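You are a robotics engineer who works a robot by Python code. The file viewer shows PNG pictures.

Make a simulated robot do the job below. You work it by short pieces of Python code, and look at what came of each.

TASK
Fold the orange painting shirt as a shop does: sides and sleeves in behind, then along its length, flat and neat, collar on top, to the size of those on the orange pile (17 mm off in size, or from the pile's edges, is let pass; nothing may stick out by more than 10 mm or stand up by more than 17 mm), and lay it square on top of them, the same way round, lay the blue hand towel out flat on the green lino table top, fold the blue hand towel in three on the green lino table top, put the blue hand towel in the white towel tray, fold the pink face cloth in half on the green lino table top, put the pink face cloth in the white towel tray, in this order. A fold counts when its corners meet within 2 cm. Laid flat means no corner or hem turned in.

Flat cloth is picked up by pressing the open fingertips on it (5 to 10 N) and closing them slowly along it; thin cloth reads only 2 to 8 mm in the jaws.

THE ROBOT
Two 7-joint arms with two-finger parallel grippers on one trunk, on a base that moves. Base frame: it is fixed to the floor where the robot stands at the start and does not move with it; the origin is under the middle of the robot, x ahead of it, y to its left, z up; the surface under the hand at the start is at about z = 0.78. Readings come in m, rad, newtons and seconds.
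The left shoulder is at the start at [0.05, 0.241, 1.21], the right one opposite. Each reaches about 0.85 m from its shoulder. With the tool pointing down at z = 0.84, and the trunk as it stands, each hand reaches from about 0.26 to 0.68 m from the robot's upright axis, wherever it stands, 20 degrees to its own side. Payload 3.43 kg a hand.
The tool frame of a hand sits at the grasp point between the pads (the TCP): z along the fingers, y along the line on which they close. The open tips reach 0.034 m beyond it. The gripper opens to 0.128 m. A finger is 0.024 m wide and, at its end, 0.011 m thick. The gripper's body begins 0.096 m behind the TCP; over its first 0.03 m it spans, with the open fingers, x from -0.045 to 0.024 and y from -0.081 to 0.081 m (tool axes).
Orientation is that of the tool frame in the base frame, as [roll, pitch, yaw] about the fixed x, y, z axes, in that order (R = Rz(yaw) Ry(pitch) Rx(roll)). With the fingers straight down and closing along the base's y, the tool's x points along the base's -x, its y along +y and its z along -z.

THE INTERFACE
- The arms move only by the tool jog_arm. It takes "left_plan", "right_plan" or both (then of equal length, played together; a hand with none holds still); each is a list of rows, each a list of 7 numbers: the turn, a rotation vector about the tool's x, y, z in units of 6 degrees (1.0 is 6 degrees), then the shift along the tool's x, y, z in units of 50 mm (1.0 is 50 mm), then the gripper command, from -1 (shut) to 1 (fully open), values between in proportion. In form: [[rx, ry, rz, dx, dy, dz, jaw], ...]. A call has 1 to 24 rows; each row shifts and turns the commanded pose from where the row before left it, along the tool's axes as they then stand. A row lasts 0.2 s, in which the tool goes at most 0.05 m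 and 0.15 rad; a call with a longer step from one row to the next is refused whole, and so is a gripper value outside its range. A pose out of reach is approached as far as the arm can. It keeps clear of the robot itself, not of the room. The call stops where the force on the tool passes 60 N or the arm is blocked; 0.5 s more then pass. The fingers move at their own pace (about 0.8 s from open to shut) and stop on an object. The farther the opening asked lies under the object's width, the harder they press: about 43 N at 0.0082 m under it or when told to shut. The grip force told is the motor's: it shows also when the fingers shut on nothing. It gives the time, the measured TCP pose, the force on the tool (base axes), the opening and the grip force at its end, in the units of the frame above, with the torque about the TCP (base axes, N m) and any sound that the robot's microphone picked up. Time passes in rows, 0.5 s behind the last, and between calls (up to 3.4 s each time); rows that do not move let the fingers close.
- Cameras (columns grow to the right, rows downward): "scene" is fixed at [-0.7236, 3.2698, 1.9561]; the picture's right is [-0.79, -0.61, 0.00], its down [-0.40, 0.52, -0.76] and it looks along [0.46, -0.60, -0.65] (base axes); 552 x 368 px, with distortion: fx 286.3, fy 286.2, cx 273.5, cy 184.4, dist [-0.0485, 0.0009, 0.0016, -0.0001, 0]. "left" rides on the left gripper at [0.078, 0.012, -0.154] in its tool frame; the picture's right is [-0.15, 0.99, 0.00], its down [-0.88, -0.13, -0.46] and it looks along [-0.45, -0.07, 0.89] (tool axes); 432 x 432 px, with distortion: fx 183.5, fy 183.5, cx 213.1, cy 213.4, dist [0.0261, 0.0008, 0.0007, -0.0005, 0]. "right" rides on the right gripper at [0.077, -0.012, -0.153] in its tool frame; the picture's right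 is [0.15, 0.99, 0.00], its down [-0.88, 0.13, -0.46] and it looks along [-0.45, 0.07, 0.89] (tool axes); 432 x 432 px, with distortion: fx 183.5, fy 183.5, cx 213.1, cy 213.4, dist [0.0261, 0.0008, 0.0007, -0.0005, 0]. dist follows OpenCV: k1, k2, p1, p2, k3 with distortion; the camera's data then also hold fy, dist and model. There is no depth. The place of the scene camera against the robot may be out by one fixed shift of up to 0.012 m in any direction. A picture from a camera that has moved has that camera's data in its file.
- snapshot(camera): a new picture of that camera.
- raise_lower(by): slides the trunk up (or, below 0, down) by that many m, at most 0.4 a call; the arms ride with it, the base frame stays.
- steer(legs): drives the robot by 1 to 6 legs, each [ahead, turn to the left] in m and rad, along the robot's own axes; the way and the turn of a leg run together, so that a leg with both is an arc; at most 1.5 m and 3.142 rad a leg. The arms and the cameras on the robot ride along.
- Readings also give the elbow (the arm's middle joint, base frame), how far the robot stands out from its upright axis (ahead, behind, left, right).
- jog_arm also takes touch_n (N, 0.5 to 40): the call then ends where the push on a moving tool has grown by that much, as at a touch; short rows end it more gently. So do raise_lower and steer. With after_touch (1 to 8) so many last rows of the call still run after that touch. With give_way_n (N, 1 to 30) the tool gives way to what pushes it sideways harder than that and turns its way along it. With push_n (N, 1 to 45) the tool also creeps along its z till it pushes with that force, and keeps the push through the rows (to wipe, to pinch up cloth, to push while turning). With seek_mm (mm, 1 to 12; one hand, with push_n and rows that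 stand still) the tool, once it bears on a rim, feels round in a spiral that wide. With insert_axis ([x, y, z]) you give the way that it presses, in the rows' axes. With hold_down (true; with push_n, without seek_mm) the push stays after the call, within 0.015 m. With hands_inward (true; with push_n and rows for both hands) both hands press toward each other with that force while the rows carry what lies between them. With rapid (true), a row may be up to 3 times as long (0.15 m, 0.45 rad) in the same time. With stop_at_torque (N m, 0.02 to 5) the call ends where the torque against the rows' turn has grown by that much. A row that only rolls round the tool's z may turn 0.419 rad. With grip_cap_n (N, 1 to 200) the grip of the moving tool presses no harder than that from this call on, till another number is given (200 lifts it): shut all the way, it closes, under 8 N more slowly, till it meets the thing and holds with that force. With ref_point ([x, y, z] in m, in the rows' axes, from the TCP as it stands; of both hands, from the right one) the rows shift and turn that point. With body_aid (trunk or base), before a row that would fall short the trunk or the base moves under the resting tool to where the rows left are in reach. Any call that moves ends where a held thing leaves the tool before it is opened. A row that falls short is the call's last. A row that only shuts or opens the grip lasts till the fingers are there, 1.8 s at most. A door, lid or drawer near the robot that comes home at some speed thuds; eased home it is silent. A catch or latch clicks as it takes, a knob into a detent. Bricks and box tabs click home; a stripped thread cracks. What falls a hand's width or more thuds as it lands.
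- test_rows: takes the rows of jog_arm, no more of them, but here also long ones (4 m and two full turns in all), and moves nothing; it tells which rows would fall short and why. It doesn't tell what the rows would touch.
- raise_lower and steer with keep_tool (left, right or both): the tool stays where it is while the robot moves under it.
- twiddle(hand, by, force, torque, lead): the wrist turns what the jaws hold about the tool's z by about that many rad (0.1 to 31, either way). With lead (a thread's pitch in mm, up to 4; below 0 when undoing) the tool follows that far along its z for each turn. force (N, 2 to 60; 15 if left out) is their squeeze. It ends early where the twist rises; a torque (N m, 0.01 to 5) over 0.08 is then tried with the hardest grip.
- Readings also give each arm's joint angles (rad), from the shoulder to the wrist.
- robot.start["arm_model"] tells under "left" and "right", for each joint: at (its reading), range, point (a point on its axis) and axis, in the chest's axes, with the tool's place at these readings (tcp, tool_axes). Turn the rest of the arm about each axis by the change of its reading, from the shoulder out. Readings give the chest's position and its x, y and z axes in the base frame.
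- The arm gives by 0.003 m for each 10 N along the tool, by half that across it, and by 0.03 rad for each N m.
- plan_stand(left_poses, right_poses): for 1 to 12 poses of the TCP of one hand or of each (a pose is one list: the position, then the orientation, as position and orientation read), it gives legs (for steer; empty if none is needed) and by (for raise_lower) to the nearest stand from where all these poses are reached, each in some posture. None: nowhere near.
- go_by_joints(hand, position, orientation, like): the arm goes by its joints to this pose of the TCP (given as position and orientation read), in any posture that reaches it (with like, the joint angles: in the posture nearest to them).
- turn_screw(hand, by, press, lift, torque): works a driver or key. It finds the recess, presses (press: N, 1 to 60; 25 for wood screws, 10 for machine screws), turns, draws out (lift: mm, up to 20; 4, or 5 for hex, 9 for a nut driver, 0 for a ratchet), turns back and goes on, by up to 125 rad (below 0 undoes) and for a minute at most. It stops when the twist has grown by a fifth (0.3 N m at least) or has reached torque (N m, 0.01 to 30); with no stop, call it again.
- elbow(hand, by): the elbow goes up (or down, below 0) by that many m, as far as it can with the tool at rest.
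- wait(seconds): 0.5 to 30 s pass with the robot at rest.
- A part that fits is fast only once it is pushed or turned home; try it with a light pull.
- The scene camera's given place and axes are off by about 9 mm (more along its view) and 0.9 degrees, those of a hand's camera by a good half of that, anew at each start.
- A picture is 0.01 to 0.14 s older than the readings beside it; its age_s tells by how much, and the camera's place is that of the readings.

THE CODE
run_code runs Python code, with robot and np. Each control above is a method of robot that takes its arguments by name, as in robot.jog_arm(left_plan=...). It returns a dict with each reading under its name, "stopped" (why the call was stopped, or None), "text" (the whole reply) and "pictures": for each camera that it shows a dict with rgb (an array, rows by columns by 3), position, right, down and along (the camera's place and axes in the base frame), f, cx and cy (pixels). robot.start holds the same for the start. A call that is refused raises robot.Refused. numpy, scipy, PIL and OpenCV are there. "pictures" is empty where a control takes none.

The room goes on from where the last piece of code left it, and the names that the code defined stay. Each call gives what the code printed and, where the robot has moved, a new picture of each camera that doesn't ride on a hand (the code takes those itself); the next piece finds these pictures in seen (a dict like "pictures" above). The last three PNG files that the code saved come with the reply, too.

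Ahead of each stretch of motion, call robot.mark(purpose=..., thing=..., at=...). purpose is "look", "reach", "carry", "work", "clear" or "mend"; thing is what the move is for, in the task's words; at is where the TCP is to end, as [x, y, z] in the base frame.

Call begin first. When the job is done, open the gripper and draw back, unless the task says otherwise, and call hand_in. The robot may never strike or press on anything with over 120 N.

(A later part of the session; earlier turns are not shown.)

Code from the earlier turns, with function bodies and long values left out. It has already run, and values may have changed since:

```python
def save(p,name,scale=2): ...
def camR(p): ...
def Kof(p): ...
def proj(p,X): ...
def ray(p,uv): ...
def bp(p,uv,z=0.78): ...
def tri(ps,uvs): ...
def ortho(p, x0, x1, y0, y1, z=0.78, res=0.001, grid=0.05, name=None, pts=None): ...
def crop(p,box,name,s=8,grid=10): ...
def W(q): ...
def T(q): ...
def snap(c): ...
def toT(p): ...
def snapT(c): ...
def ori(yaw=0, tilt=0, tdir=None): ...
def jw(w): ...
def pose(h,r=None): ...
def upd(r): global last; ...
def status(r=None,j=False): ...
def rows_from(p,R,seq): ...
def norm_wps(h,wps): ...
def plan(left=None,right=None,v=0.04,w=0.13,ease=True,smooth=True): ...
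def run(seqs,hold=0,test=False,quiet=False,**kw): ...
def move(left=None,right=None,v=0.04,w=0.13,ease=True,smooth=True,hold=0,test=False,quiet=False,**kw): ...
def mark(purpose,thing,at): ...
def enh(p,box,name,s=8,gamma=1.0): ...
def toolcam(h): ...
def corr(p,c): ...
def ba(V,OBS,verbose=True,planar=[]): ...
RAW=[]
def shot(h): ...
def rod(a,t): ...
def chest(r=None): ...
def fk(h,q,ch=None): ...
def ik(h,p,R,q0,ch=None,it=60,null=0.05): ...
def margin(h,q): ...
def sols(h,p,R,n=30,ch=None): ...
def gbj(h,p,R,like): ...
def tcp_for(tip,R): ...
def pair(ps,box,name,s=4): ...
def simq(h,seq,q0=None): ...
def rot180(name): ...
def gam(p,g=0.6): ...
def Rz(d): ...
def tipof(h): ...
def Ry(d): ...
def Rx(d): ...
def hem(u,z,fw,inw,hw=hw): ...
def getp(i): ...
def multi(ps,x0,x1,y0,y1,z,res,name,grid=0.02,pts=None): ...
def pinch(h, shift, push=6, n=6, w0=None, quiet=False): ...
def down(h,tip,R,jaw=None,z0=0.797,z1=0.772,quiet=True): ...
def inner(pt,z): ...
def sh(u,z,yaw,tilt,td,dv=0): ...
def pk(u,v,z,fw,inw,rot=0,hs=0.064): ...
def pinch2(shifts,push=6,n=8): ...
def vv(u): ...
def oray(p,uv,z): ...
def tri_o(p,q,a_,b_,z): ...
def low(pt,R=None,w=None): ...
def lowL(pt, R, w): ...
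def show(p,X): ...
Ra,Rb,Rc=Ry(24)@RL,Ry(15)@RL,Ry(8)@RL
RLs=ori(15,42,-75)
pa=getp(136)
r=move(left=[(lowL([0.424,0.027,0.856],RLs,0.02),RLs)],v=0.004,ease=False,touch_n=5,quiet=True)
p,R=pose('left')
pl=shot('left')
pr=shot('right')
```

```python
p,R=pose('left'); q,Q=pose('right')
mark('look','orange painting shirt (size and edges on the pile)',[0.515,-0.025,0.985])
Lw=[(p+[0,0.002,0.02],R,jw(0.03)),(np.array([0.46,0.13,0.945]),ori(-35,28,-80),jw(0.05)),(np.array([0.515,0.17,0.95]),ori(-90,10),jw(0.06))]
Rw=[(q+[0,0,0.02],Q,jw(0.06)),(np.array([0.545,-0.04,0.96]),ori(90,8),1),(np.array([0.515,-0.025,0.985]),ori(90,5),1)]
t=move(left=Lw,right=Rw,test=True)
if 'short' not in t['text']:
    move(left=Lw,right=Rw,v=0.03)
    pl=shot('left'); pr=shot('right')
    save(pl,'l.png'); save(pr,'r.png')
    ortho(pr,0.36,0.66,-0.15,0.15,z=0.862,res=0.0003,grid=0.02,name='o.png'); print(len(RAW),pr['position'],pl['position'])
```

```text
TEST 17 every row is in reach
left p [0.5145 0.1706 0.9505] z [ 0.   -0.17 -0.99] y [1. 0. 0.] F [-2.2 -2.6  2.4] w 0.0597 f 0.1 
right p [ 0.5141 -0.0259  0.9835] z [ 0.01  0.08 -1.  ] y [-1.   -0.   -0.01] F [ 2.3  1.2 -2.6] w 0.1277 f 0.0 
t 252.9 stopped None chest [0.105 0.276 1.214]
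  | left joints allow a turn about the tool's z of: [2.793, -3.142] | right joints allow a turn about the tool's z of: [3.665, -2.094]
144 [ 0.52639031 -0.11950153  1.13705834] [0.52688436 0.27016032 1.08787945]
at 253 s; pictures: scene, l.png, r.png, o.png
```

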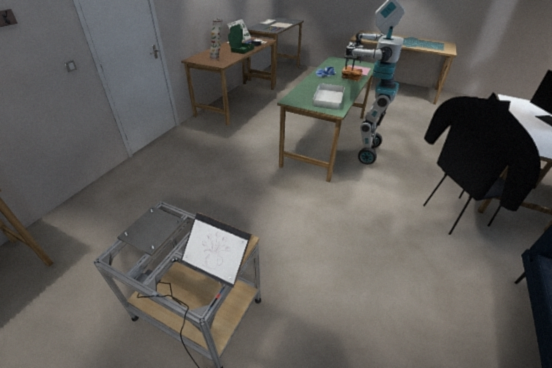

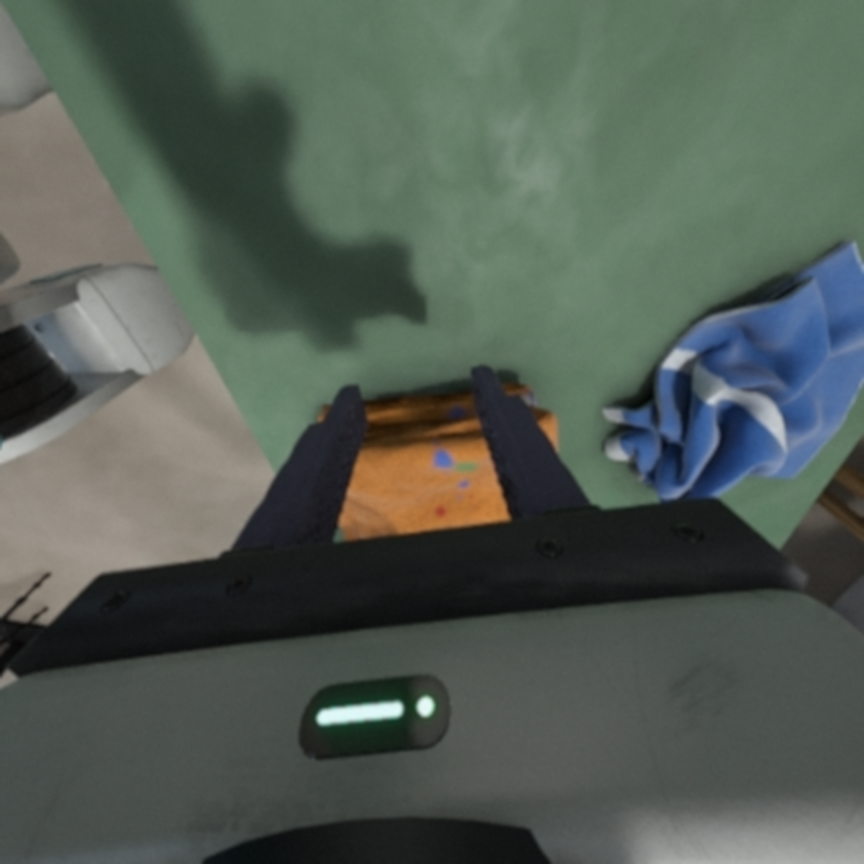

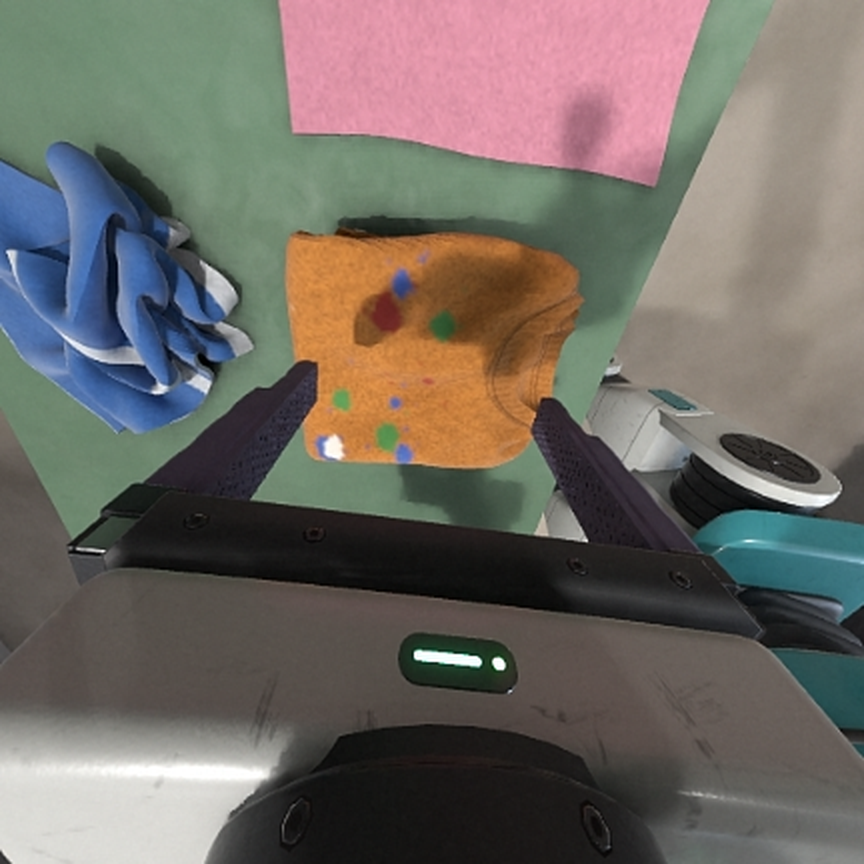

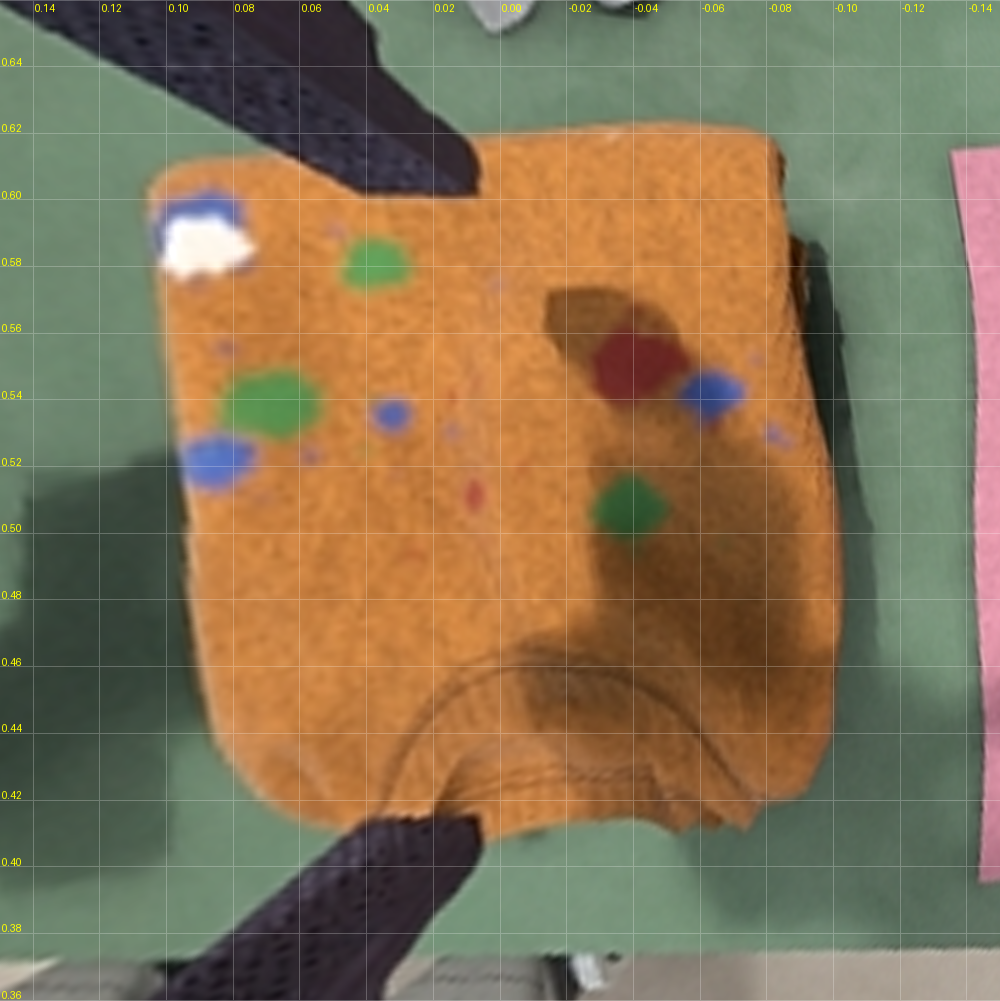

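```python
crop(pl,(150,180,295,275),'c.png',s=8,grid=10); crop(pr,(135,100,305,245),'c2.png',s=7,grid=10)
print('blue',tri([pl,pr],[(221.5,229.5),(202,226.5)]),'green',tri([pl,pr],[(232.5,233.5),(194,218.5)]),'sm blue',tri([pl,pr],[(232,242.5),(198,201.5)]),'sm red',tri([pl,pr],[(220,255.5),(214,190.5)]))
```

```text
blue (array([0.52119849, 0.07590022, 0.8731708 ]), [0.13682033653341055, 0.1394973420694144]) green (array([0.5374333 , 0.06255682, 0.87138741]), [0.3188564269674587, 0.31344635203010224]) sm blue (array([0.53501452, 0.03276972, 0.86254515]), [0.4731126639939004, 0.5079061188183014]) sm red (array([0.5110562 , 0.00641516, 0.86572963]), [0.10887022749073638, 0.14733408604977635])
at 253 s; pictures: c.png, c2.png
```

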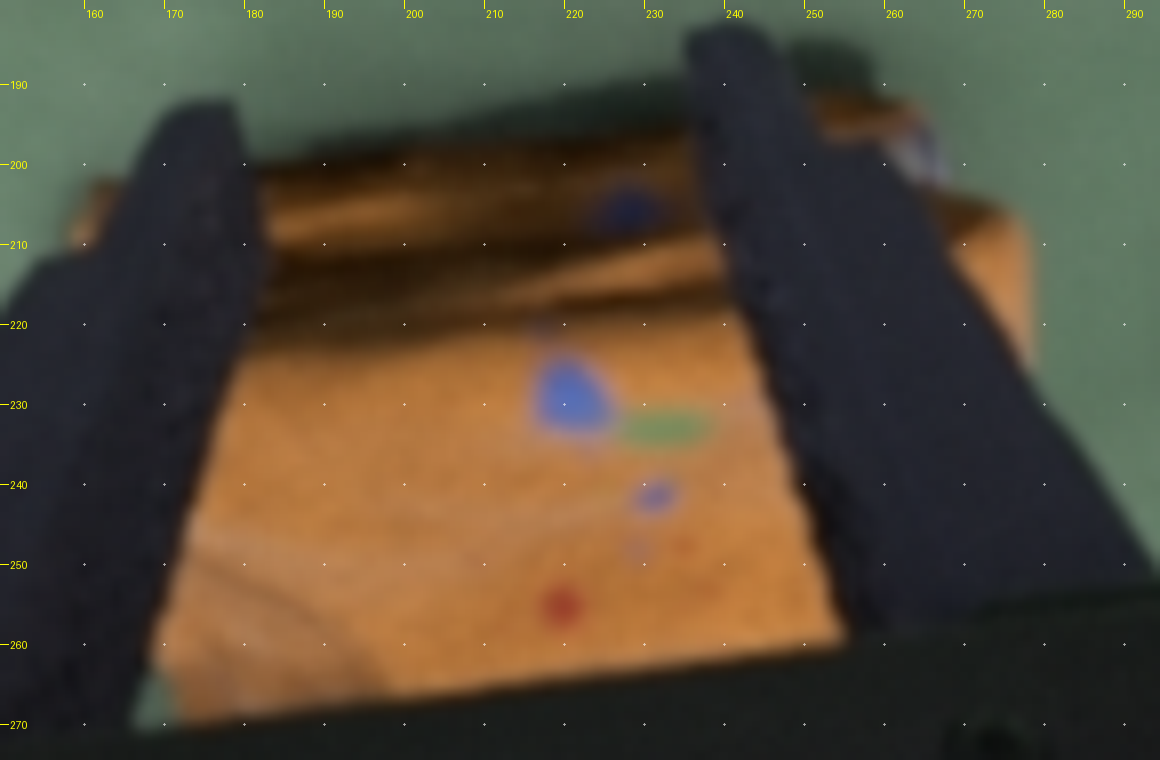

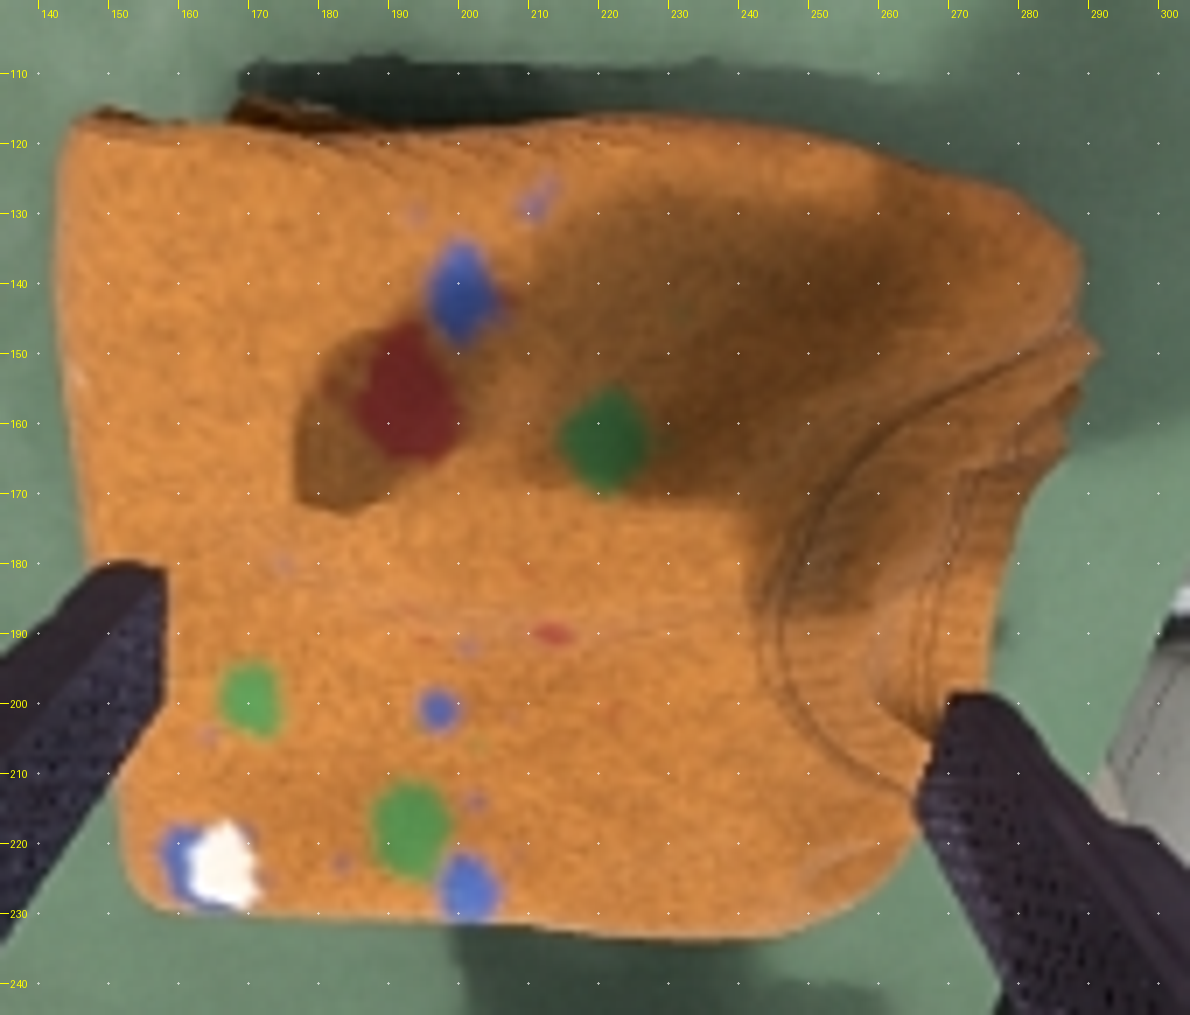

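```python
for nm,p,px in [('R sil u.52',pr,(202,231.5)),('R sil fold',pr,(160,229.5)),('R sil u.46',pr,(238,233.5)),('L under',pl,(220,218)),('L lit edge',pl,(220,221)),('L 2nd band top',pl,(228,211.5)),('L 2nd band bot',pl,(228,216)),('L fold corner',pl,(272,205)),('L collar end',pl,(190,221)),('L pile blue',pl,(228,205.5))]:
    print(nm,[(z,bp(p,px,z).round(4)[0,:2].tolist()) for z in (0.833,0.845,0.855,0.865,0.872)])
for px in [(148,115),(170,114),(200,117),(225,115.5),(250,119.5),(275,126),(289,137)]:
    print(px,bp(pr,px,0.858).round(4))
```

```text
R sil u.52 [(0.833, [0.5185, 0.1185]), (0.845, [0.5188, 0.1091]), (0.855, [0.5191, 0.1013]), (0.865, [0.5193, 0.0934]), (0.872, [0.5195, 0.0879])]
R sil fold [(0.833, [0.6054, 0.1286]), (0.845, [0.6023, 0.1188]), (0.855, [0.5997, 0.1106]), (0.865, [0.5971, 0.1025]), (0.872, [0.5953, 0.0968])]
R sil u.46 [(0.833, [0.4435, 0.1104]), (0.845, [0.4468, 0.1013]), (0.855, [0.4495, 0.0937]), (0.865, [0.4522, 0.0862]), (0.872, [0.4541, 0.0809])]
L under [(0.833, [0.5209, 0.0672]), (0.845, [0.5212, 0.0767]), (0.855, [0.5214, 0.0847]), (0.865, [0.5216, 0.0927]), (0.872, [0.5218, 0.0982])]
L lit edge [(0.833, [0.5201, 0.0604]), (0.845, [0.5204, 0.0702]), (0.855, [0.5207, 0.0785]), (0.865, [0.5209, 0.0867]), (0.872, [0.5211, 0.0925])]
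L 2nd band top [(0.833, [0.5363, 0.079]), (0.845, [0.5358, 0.088]), (0.855, [0.5355, 0.0955]), (0.865, [0.5351, 0.103]), (0.872, [0.5348, 0.1083])]
L 2nd band bot [(0.833, [0.5354, 0.0692]), (0.845, [0.535, 0.0787]), (0.855, [0.5346, 0.0865]), (0.865, [0.5343, 0.0944]), (0.872, [0.5341, 0.0999])]
L fold corner [(0.833, [0.6117, 0.0799]), (0.845, [0.6077, 0.0888]), (0.855, [0.6044, 0.0963]), (0.865, [0.6011, 0.1038]), (0.872, [0.5988, 0.109])]
L collar end [(0.833, [0.4673, 0.0697]), (0.845, [0.4701, 0.0791]), (0.855, [0.4725, 0.087]), (0.865, [0.4748, 0.0949]), (0.872, [0.4764, 0.1004])]
L pile blue [(0.833, [0.5374, 0.0916]), (0.845, [0.5369, 0.1]), (0.855, [0.5365, 0.107]), (0.865, [0.5361, 0.114]), (0.872, [0.5358, 0.1189])]
(148, 115) [[ 0.6156 -0.0843  0.858 ]]
(170, 114) [[ 0.5865 -0.0904  0.858 ]]
(200, 117) [[ 0.5464 -0.0935  0.858 ]]
(225, 115.5) [[ 0.5136 -0.1007  0.858 ]]
(250, 119.5) [[ 0.4795 -0.1014  0.858 ]]
(275, 126) [[ 0.4439 -0.0991  0.858 ]]
(289, 137) [[ 0.4199 -0.0887  0.858 ]]
at 253 s; pictures: none, as the robot has not moved
```

```python
Lp,Rp=ori(-87,2),ori(92,2)
mark('work','orange painting shirt (square its sides on the pile)',tcp_for([0.563,0.097,0.848],Lp))
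Lw=[(tcp_for([0.545,0.145,0.90],Lp),Lp,jw(0.05)),(tcp_for([0.562,0.13,0.852],Lp),Lp,jw(0.05))]
Rw=[(tcp_for([0.495,-0.115,0.91],Rp),Rp,jw(0.05)),(tcp_for([0.488,-0.13,0.852],Rp),Rp,jw(0.05))]
t=move(left=Lw+[(tcp_for([0.563,0.097,0.848],Lp),Lp)],right=Rw+[(tcp_for([0.488,-0.102,0.848],Rp),Rp)],test=True)
if 'short' not in t['text']:
    move(left=Lw,right=Rw,v=0.025,quiet=True)
    move(left=[(tcp_for([0.563,0.118,0.848],Lp),Lp),(tcp_for([0.563,0.097,0.848],Lp),Lp)],right=[(tcp_for([0.488,-0.119,0.848],Rp),Rp),(tcp_for([0.488,-0.102,0.848],Rp),Rp)],v=0.006)
    pl=shot('left'); pr=shot('right')
    save(pl,'l.png'); save(pr,'r.png')
```

```text
TEST 6 left hand would fall short: row 5, 6 (row 5: the arm would meet the robot's body; short by 0.015 m and 0.0 rad; no clear posture reaches the last pose from here; it does with the tool turned by [-0.14, -0.227, 0.0] rad about the base axes; with body_aid the robot looks for a place from which the rows are in reach)
at 253 s; pictures: scene
```

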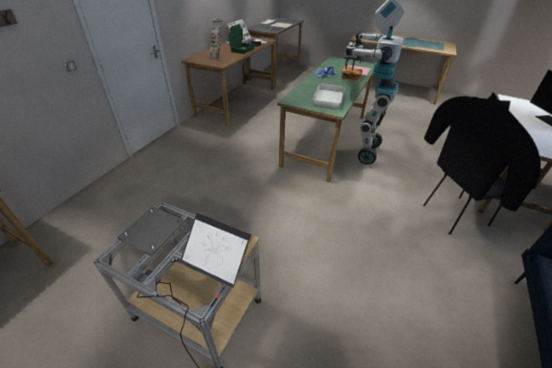

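```python
Lp,Rp=ori(-87,14),ori(92,2)
Lw=[(tcp_for([0.545,0.145,0.90],Lp),Lp,jw(0.05)),(tcp_for([0.562,0.13,0.852],Lp),Lp,jw(0.05))]
Rw=[(tcp_for([0.495,-0.115,0.91],Rp),Rp,jw(0.05)),(tcp_for([0.488,-0.13,0.852],Rp),Rp,jw(0.05))]
L2=[(tcp_for([0.563,0.118,0.848],Lp),Lp),(tcp_for([0.563,0.094,0.848],Lp),Lp)]
R2=[(tcp_for([0.488,-0.119,0.848],Rp),Rp),(tcp_for([0.488,-0.102,0.848],Rp),Rp)]
t=move(left=Lw+L2,right=Rw+R2,test=True)
if 'short' not in t['text']:
    move(left=Lw,right=Rw,v=0.025,quiet=True)
    move(left=L2,right=R2,v=0.006)
    pl=shot('left'); pr=shot('right')
    save(pl,'l.png'); save(pr,'r.png')
```

```text
TEST 6 every row is in reach
left p [0.562  0.1031 0.8813] z [ 0.02 -0.24 -0.97] y [1.   0.05 0.  ] F [-1.3 -2.2  3.2] w 0.0497 f 0.0 
right p [ 0.4885 -0.1027  0.8827] z [-0.    0.03 -1.  ] y [-1.   -0.04  0.  ] F [ 1.8 -1.2 -2.7] w 0.0504 f 0.1 
t 256.6 stopped None chest [0.105 0.276 1.211]
  | left joints allow a turn about the tool's z of: [2.618, -3.316] | right joints allow a turn about the tool's z of: [4.014, -1.92]
at 257 s; pictures: scene, l.png, r.png
```

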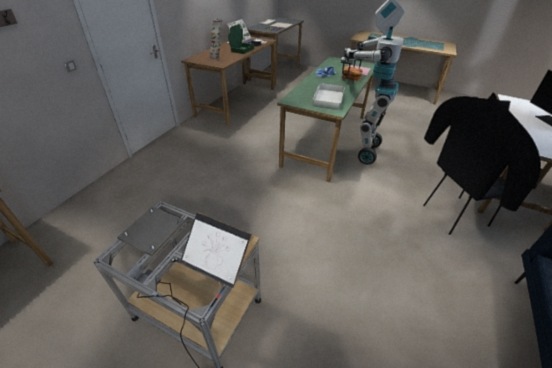

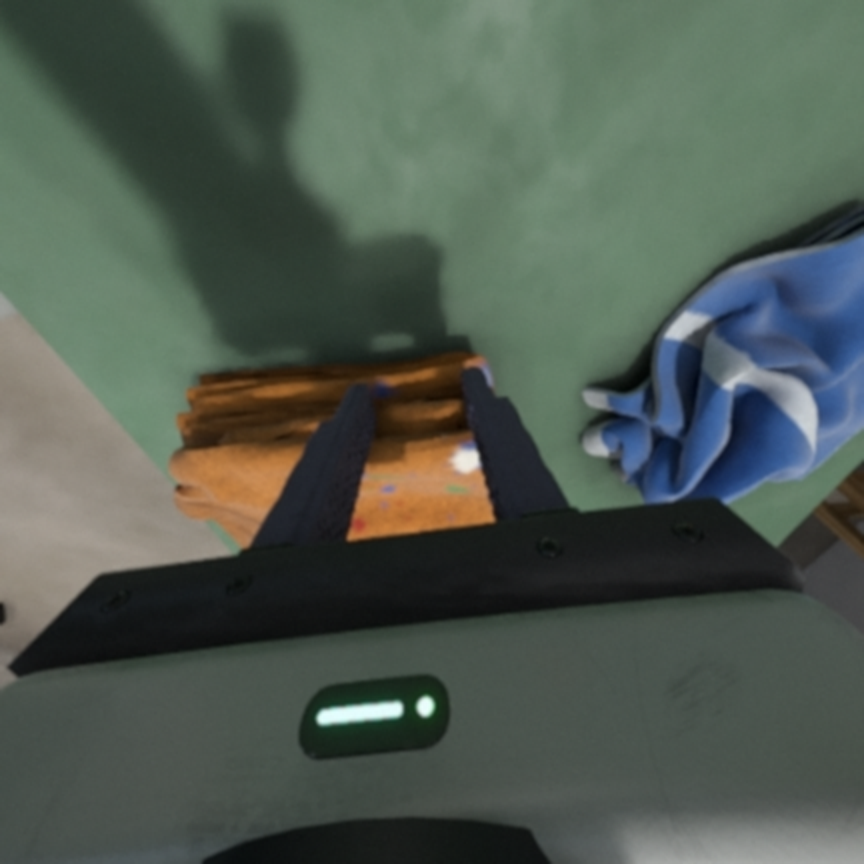

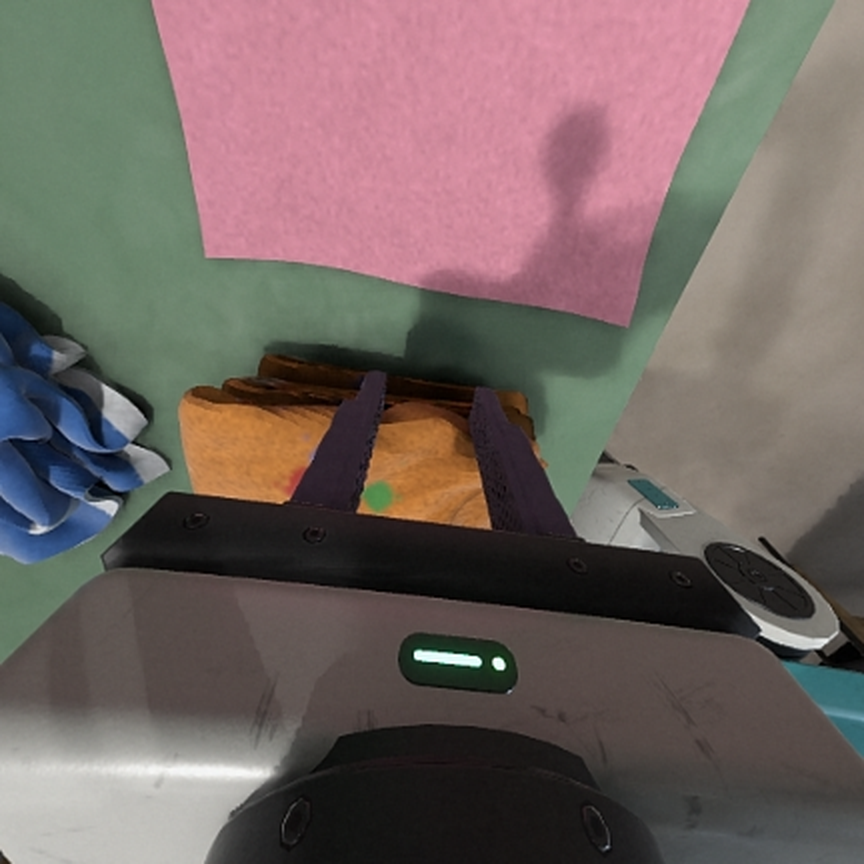

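```python
p,R=pose('left'); q,Q=pose('right')
mark('clear','orange painting shirt',[0.54,-0.005,0.995])
Lw=[(p+[0,0.018,0.002],R,jw(0.06)),(p+[-0.01,0.05,0.03],R,1),(np.array([0.53,0.19,0.93]),ori(-90,32),1)]
Rw=[(q+[0,-0.018,0.002],Q,jw(0.06)),(q+[0.01,-0.005,0.06],Q,1),(np.array([0.525,-0.005,1.0]),ori(90,3),1)]
t=move(left=Lw,right=Rw,test=True)
if 'short' not in t['text']:
    move(left=Lw,right=Rw,v=0.03)
    pl=shot('left'); pr=shot('right')
    crop(pl,(130,170,310,275),'c.png',s=7,grid=10); crop(pr,(135,80,305,230),'c2.png',s=7,grid=10)
    ortho(pr,0.36,0.66,-0.15,0.15,z=0.865,res=0.0003,grid=0.02,name='o.png'); print(len(RAW),pr['position'],pl['position'])
```

```text
TEST 6 every row is in reach
left p [0.5305 0.1895 0.9296] z [ 0.01 -0.53 -0.85] y [1. 0. 0.] F [-2.8 -1.9  3.5] w 0.1275 f 0.0 
right p [ 0.5239 -0.0049  1.0007] z [ 0.    0.05 -1.  ] y [-1.  0. -0.] F [ 1.3 -0.3 -0.9] w 0.1281 f 0.1 
t 258.9 stopped None chest [0.105 0.276 1.212]
  | left joints allow a turn about the tool's z of: [2.618, -3.316] | right joints allow a turn about the tool's z of: [3.665, -2.269]
148 [ 0.53696616 -0.09362927  1.15727992] [0.54231603 0.33442801 1.01853128]
at 259 s; pictures: scene, c.png, c2.png, o.png
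```

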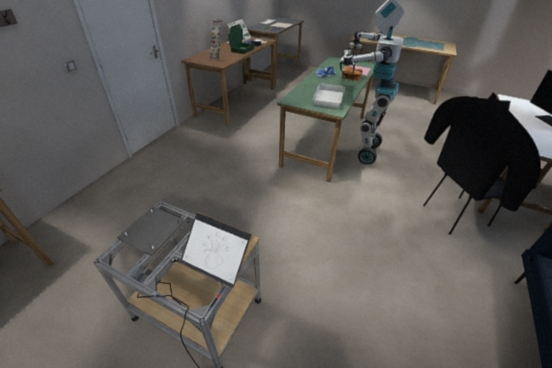

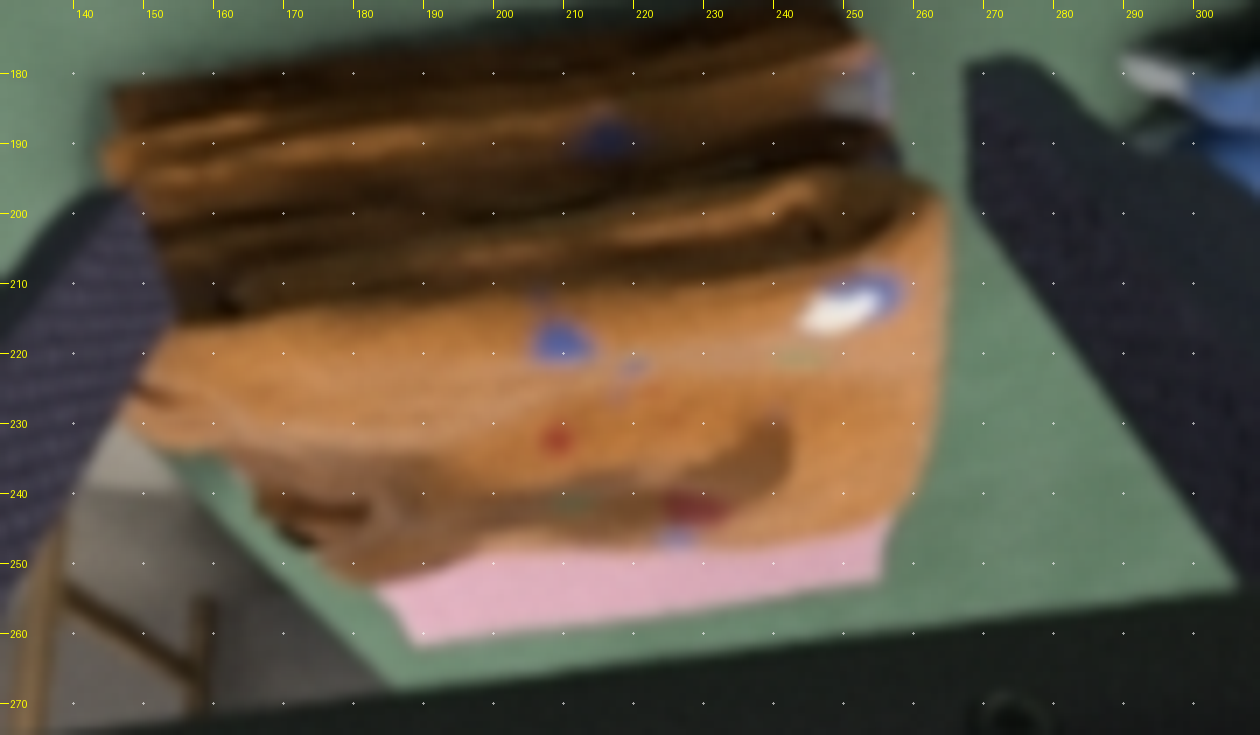

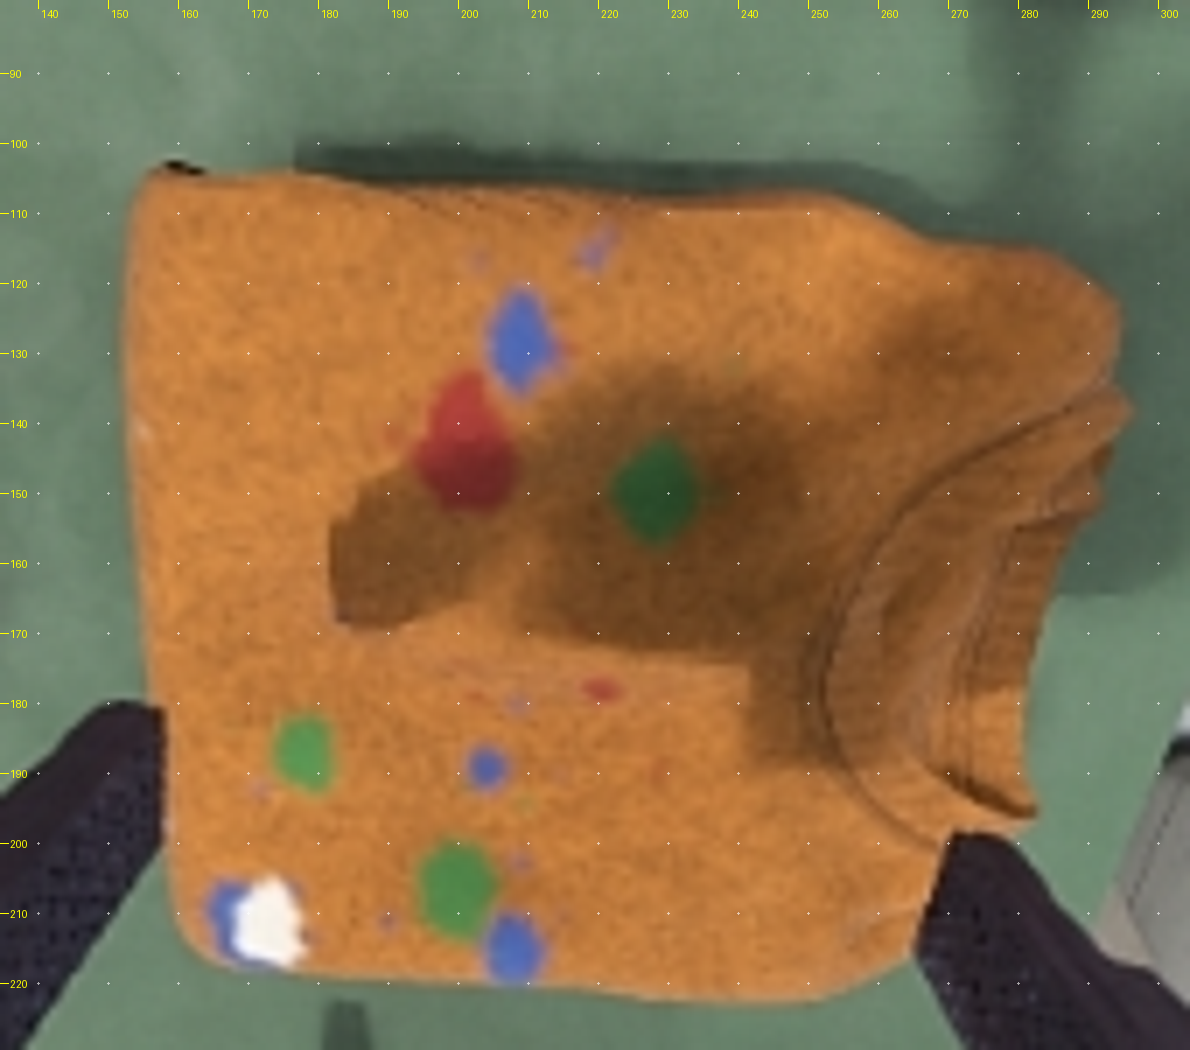

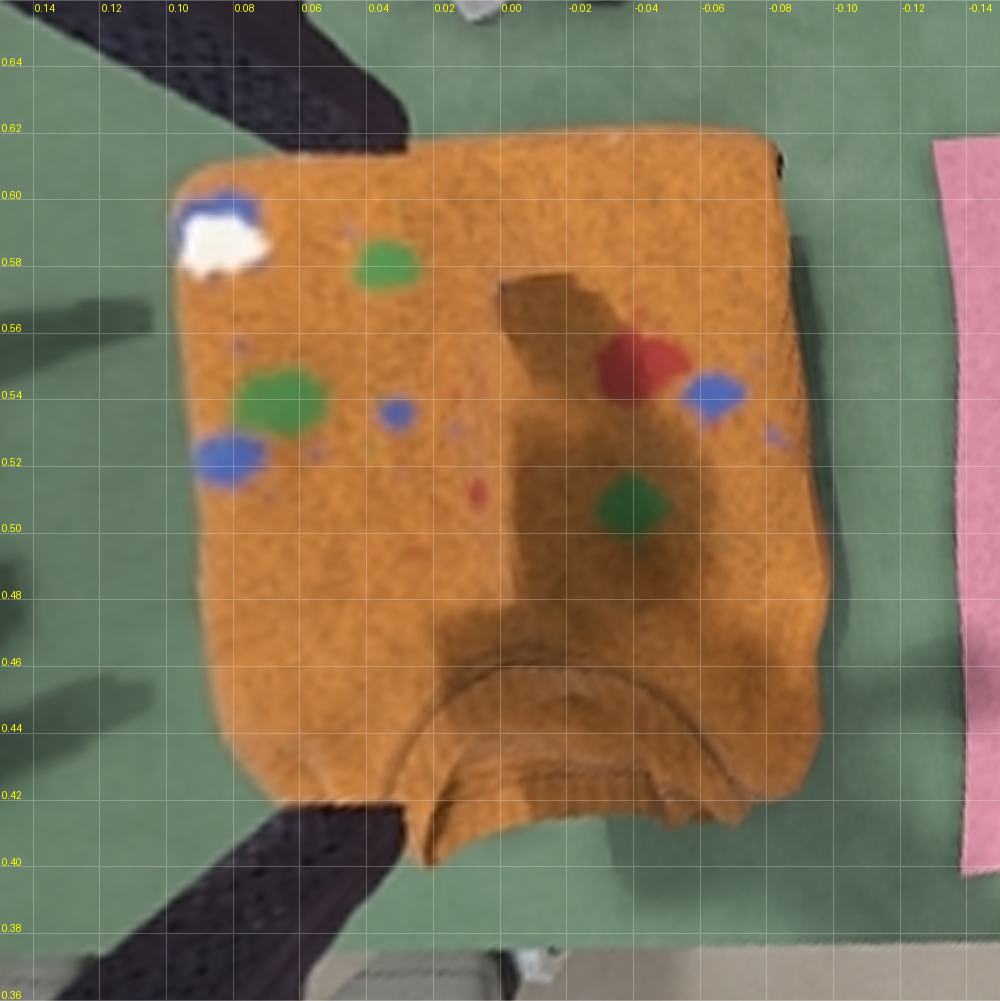

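```python
for nm,a,b in [('blueL',(209.5,218.5),(208,215)),('white',(249,214),(173,211.5)),('smred',(209,232.5),(220.5,178)),('red',(229,242.5),(201.5,143)),('blueR',(226,246.5),(209,128.5)),('greenR',(211,241.5),(228,149.5)),('greenfar',(244,220.5),(178,187)),('smblue',(220,222),(204,189))]:
    X,e=tri([pl,pr],[a,b]); print(nm,X.round(4),np.round(e,1))
for nm,p,px in [('R sil u.52',pr,(208,220)),('R sil fold',pr,(170,218)),('R sil u.46',pr,(243,222.5)),('L under',pl,(209,207)),('L lit edge',pl,(209,211.5)),('L fold corner',pl,(252,194)),('L fold lit',pl,(252,205)),('L lower',pl,(225,199)),('L collar end',pl,(175,209)),('L far sil collar',pl,(183,253.5)),('L far sil',pl,(215,248)),('L far sil fold',pl,(250,246))]:
    print(nm,[(z,bp(p,px,z).round(4)[0,:2].tolist()) for z in (0.845,0.855,0.865,0.872,0.88)])
print('tips',bp(pr,(283,195.5),0.85),bp(pr,(296.5,138),0.853),bp(pr,(292,151),0.85))
```

```text
blueL [0.5217 0.0754 0.8738] [0.6 0.5]
white [0.5844 0.0765 0.8765] [0.2 0.2]
smred [0.5116 0.0061 0.8662] [0.2 0.2]
red [ 0.5486 -0.0442  0.8731] [0.3 0.5]
blueR [ 0.5406 -0.0649  0.8736] [0.3 0.4]
greenR [ 0.509  -0.0402  0.8668] [0.1 0.2]
greenfar [0.5801 0.0338 0.8649] [0.2 0.3]
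smblue [0.5361 0.0323 0.8603] [0.1 0.1]
R sil u.52 [(0.845, [0.5195, 0.104]), (0.855, [0.5201, 0.0977]), (0.865, [0.5206, 0.0914]), (0.872, [0.521, 0.087]), (0.88, [0.5215, 0.0819])]
R sil fold [(0.845, [0.5953, 0.1117]), (0.855, [0.5934, 0.1051]), (0.865, [0.5916, 0.0985]), (0.872, [0.5903, 0.0939]), (0.88, [0.5888, 0.0886])]
R sil u.46 [(0.845, [0.4487, 0.0985]), (0.855, [0.4515, 0.0923]), (0.865, [0.4544, 0.0861]), (0.872, [0.4563, 0.0818]), (0.88, [0.4586, 0.0769])]
L under [(0.845, [0.5209, 0.0648]), (0.855, [0.5222, 0.0804]), (0.865, [0.5234, 0.0959]), (0.872, [0.5243, 0.1068]), (0.88, [0.5253, 0.1192])]
L lit edge [(0.845, [0.5189, 0.0499]), (0.855, [0.5203, 0.0663]), (0.865, [0.5216, 0.0827]), (0.872, [0.5226, 0.0941]), (0.88, [0.5236, 0.1072])]
L fold corner [(0.845, [0.5948, 0.085]), (0.855, [0.5918, 0.0994]), (0.865, [0.5888, 0.1137]), (0.872, [0.5866, 0.1238]), (0.88, [0.5842, 0.1353])]
L fold lit [(0.845, [0.5971, 0.0509]), (0.855, [0.594, 0.0673]), (0.865, [0.5908, 0.0836]), (0.872, [0.5886, 0.095]), (0.88, [0.5861, 0.1081])]
L lower [(0.845, [0.5502, 0.0821]), (0.855, [0.5497, 0.0966]), (0.865, [0.5493, 0.1111]), (0.872, [0.549, 0.1213]), (0.88, [0.5486, 0.133])]
L collar end [(0.845, [0.463, 0.074]), (0.855, [0.4676, 0.089]), (0.865, [0.4721, 0.104]), (0.872, [0.4753, 0.1145]), (0.88, [0.479, 0.1265])]
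L far sil collar [(0.845, [0.418, -0.1532]), (0.855, [0.4252, -0.1251]), (0.865, [0.4324, -0.097]), (0.872, [0.4374, -0.0773]), (0.88, [0.4431, -0.0549])]
L far sil [(0.845, [0.5093, -0.1438]), (0.855, [0.5112, -0.1163]), (0.865, [0.5131, -0.0887]), (0.872, [0.5145, -0.0694]), (0.88, [0.516, -0.0474])]
L far sil fold [(0.845, [0.6061, -0.165]), (0.855, [0.6024, -0.1362]), (0.865, [0.5987, -0.1075]), (0.872, [0.5962, -0.0873]), (0.88, [0.5932, -0.0643])]
tips [[0.39240675 0.02634947 0.85      ]] [[ 0.40716739 -0.07028892  0.853     ]] [[ 0.40543315 -0.05059917  0.85      ]]
at 259 s; pictures: none, as the robot has not moved
```

```python
Lp=ori(-87,16)
mark('work','orange painting shirt (press the fold corner flat)',tcp_for([0.565,0.066,0.856],Lp))
Lw=[(tcp_for([0.55,0.11,0.905],ori(-88,22)),ori(-88,22),jw(0.045)),(tcp_for([0.565,0.07,0.887],Lp),Lp,jw(0.045))]
Rw=[(np.array([0.60,-0.07,1.0]),ori(90,3),1),(np.array([0.68,-0.09,0.99]),ori(90,3),1)]
t=move(left=Lw+[(tcp_for([0.565,0.066,0.852],Lp),Lp)],right=Rw+[Rw[-1]],test=True)
if 'short' not in t['text']:
    move(left=Lw,right=Rw,v=0.035,quiet=True)
    r=move(left=[(tcp_for([0.565,0.065,0.850],Lp),Lp)],v=0.004,ease=False,touch_n=6,quiet=True)
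    print(r['stopped'],tipof('left').round(4))
    p,R=pose('left')
    mark('clear','orange painting shirt',[0.60,0.2,0.97])
    move(left=[(p+[0,-0.002,0],R),(p+[0,-0.001,0.03],R,1),(np.array([0.60,0.20,0.96]),ori(-70,15),1)],v=0.03)
    pl=shot('left'); pr=shot('right')
    save(pl,'l.png'); save(pr,'r.png')
    ortho(pr,0.36,0.66,-0.15,0.15,z=0.865,res=0.0003,grid=0.02,name='o.png'); print(len(RAW),pr['position'],pl['position'])
```

```text
TEST 7 left hand would fall short: row 7 (row 7: the arm would meet the robot's body; short by 0.008 m and 0.0 rad; the last pose is in reach with the trunk moved by -0.05 m; with body_aid the robot looks for a place from which the rows are in reach)
at 259 s; pictures: scene
```

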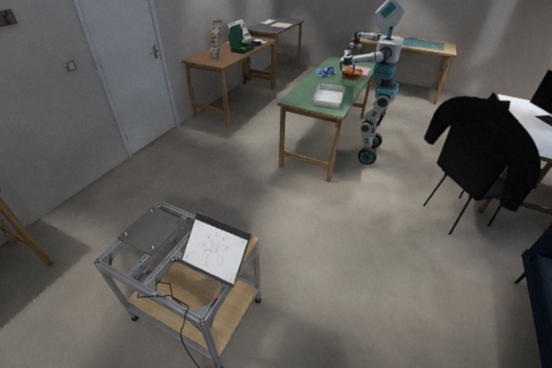

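```python
Lp=ori(-87,23)
Lw=[(tcp_for([0.55,0.11,0.905],ori(-88,27)),ori(-88,27),jw(0.045)),(tcp_for([0.565,0.067,0.889],Lp),Lp,jw(0.045))]
t=move(left=Lw+[(tcp_for([0.565,0.061,0.852],Lp),Lp)],right=Rw+[Rw[-1]],test=True)
if 'short' not in t['text']:
    mark('work','orange painting shirt (press the fold corner flat)',tcp_for([0.565,0.062,0.858],Lp))
    move(left=Lw,right=Rw,v=0.035,quiet=True)
    r=move(left=[(tcp_for([0.565,0.061,0.852],Lp),Lp)],v=0.004,ease=False,touch_n=6,quiet=True)
    print(r['stopped'],tipof('left').round(4))
    p,R=pose('left')
    mark('clear','orange painting shirt',[0.60,0.2,0.96])
    move(left=[(p+[0,-0.001,0.002],R),(p+[0,0,0.03],R,jw(0.045)),(np.array([0.60,0.20,0.96]),ori(-70,15),1)],v=0.03)
    pl=shot('left'); pr=shot('right')
    save(pl,'l.png'); save(pr,'r.png')
    ortho(pr,0.36,0.66,-0.15,0.15,z=0.865,res=0.0003,grid=0.02,name='o.png'); print(len(RAW),pr['position'],pl['position'])
```

```text
TEST 7 every row is in reach
stopped in row 10 (left hand): the force on the tool changed by as much as was asked; the commanded pose now lies on the row's line, as far along as the tool got [0.5646 0.0621 0.8575]
left p [0.6008 0.2    0.959 ] z [ 0.08 -0.24 -0.97] y [ 0.94  0.34 -0.  ] F [ 0.3 -0.1  0. ] w 0.1281 f 0.0 
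right p [ 0.6805 -0.0899  0.9901] z [ 0.01  0.05 -1.  ] y [-1.   -0.01 -0.01] F [ 1.8  1.1 -1.9] w 0.1281 f 0.2 
t 265.4 stopped None chest [0.105 0.276 1.208]
  | left joints allow a turn about the tool's z of: [2.967, -2.967]
150 [ 0.69389344 -0.17893772  1.14627803] [0.57543324 0.30977386 1.0868529 ]
at 265 s; pictures: scene, l.png, r.png, o.png
```

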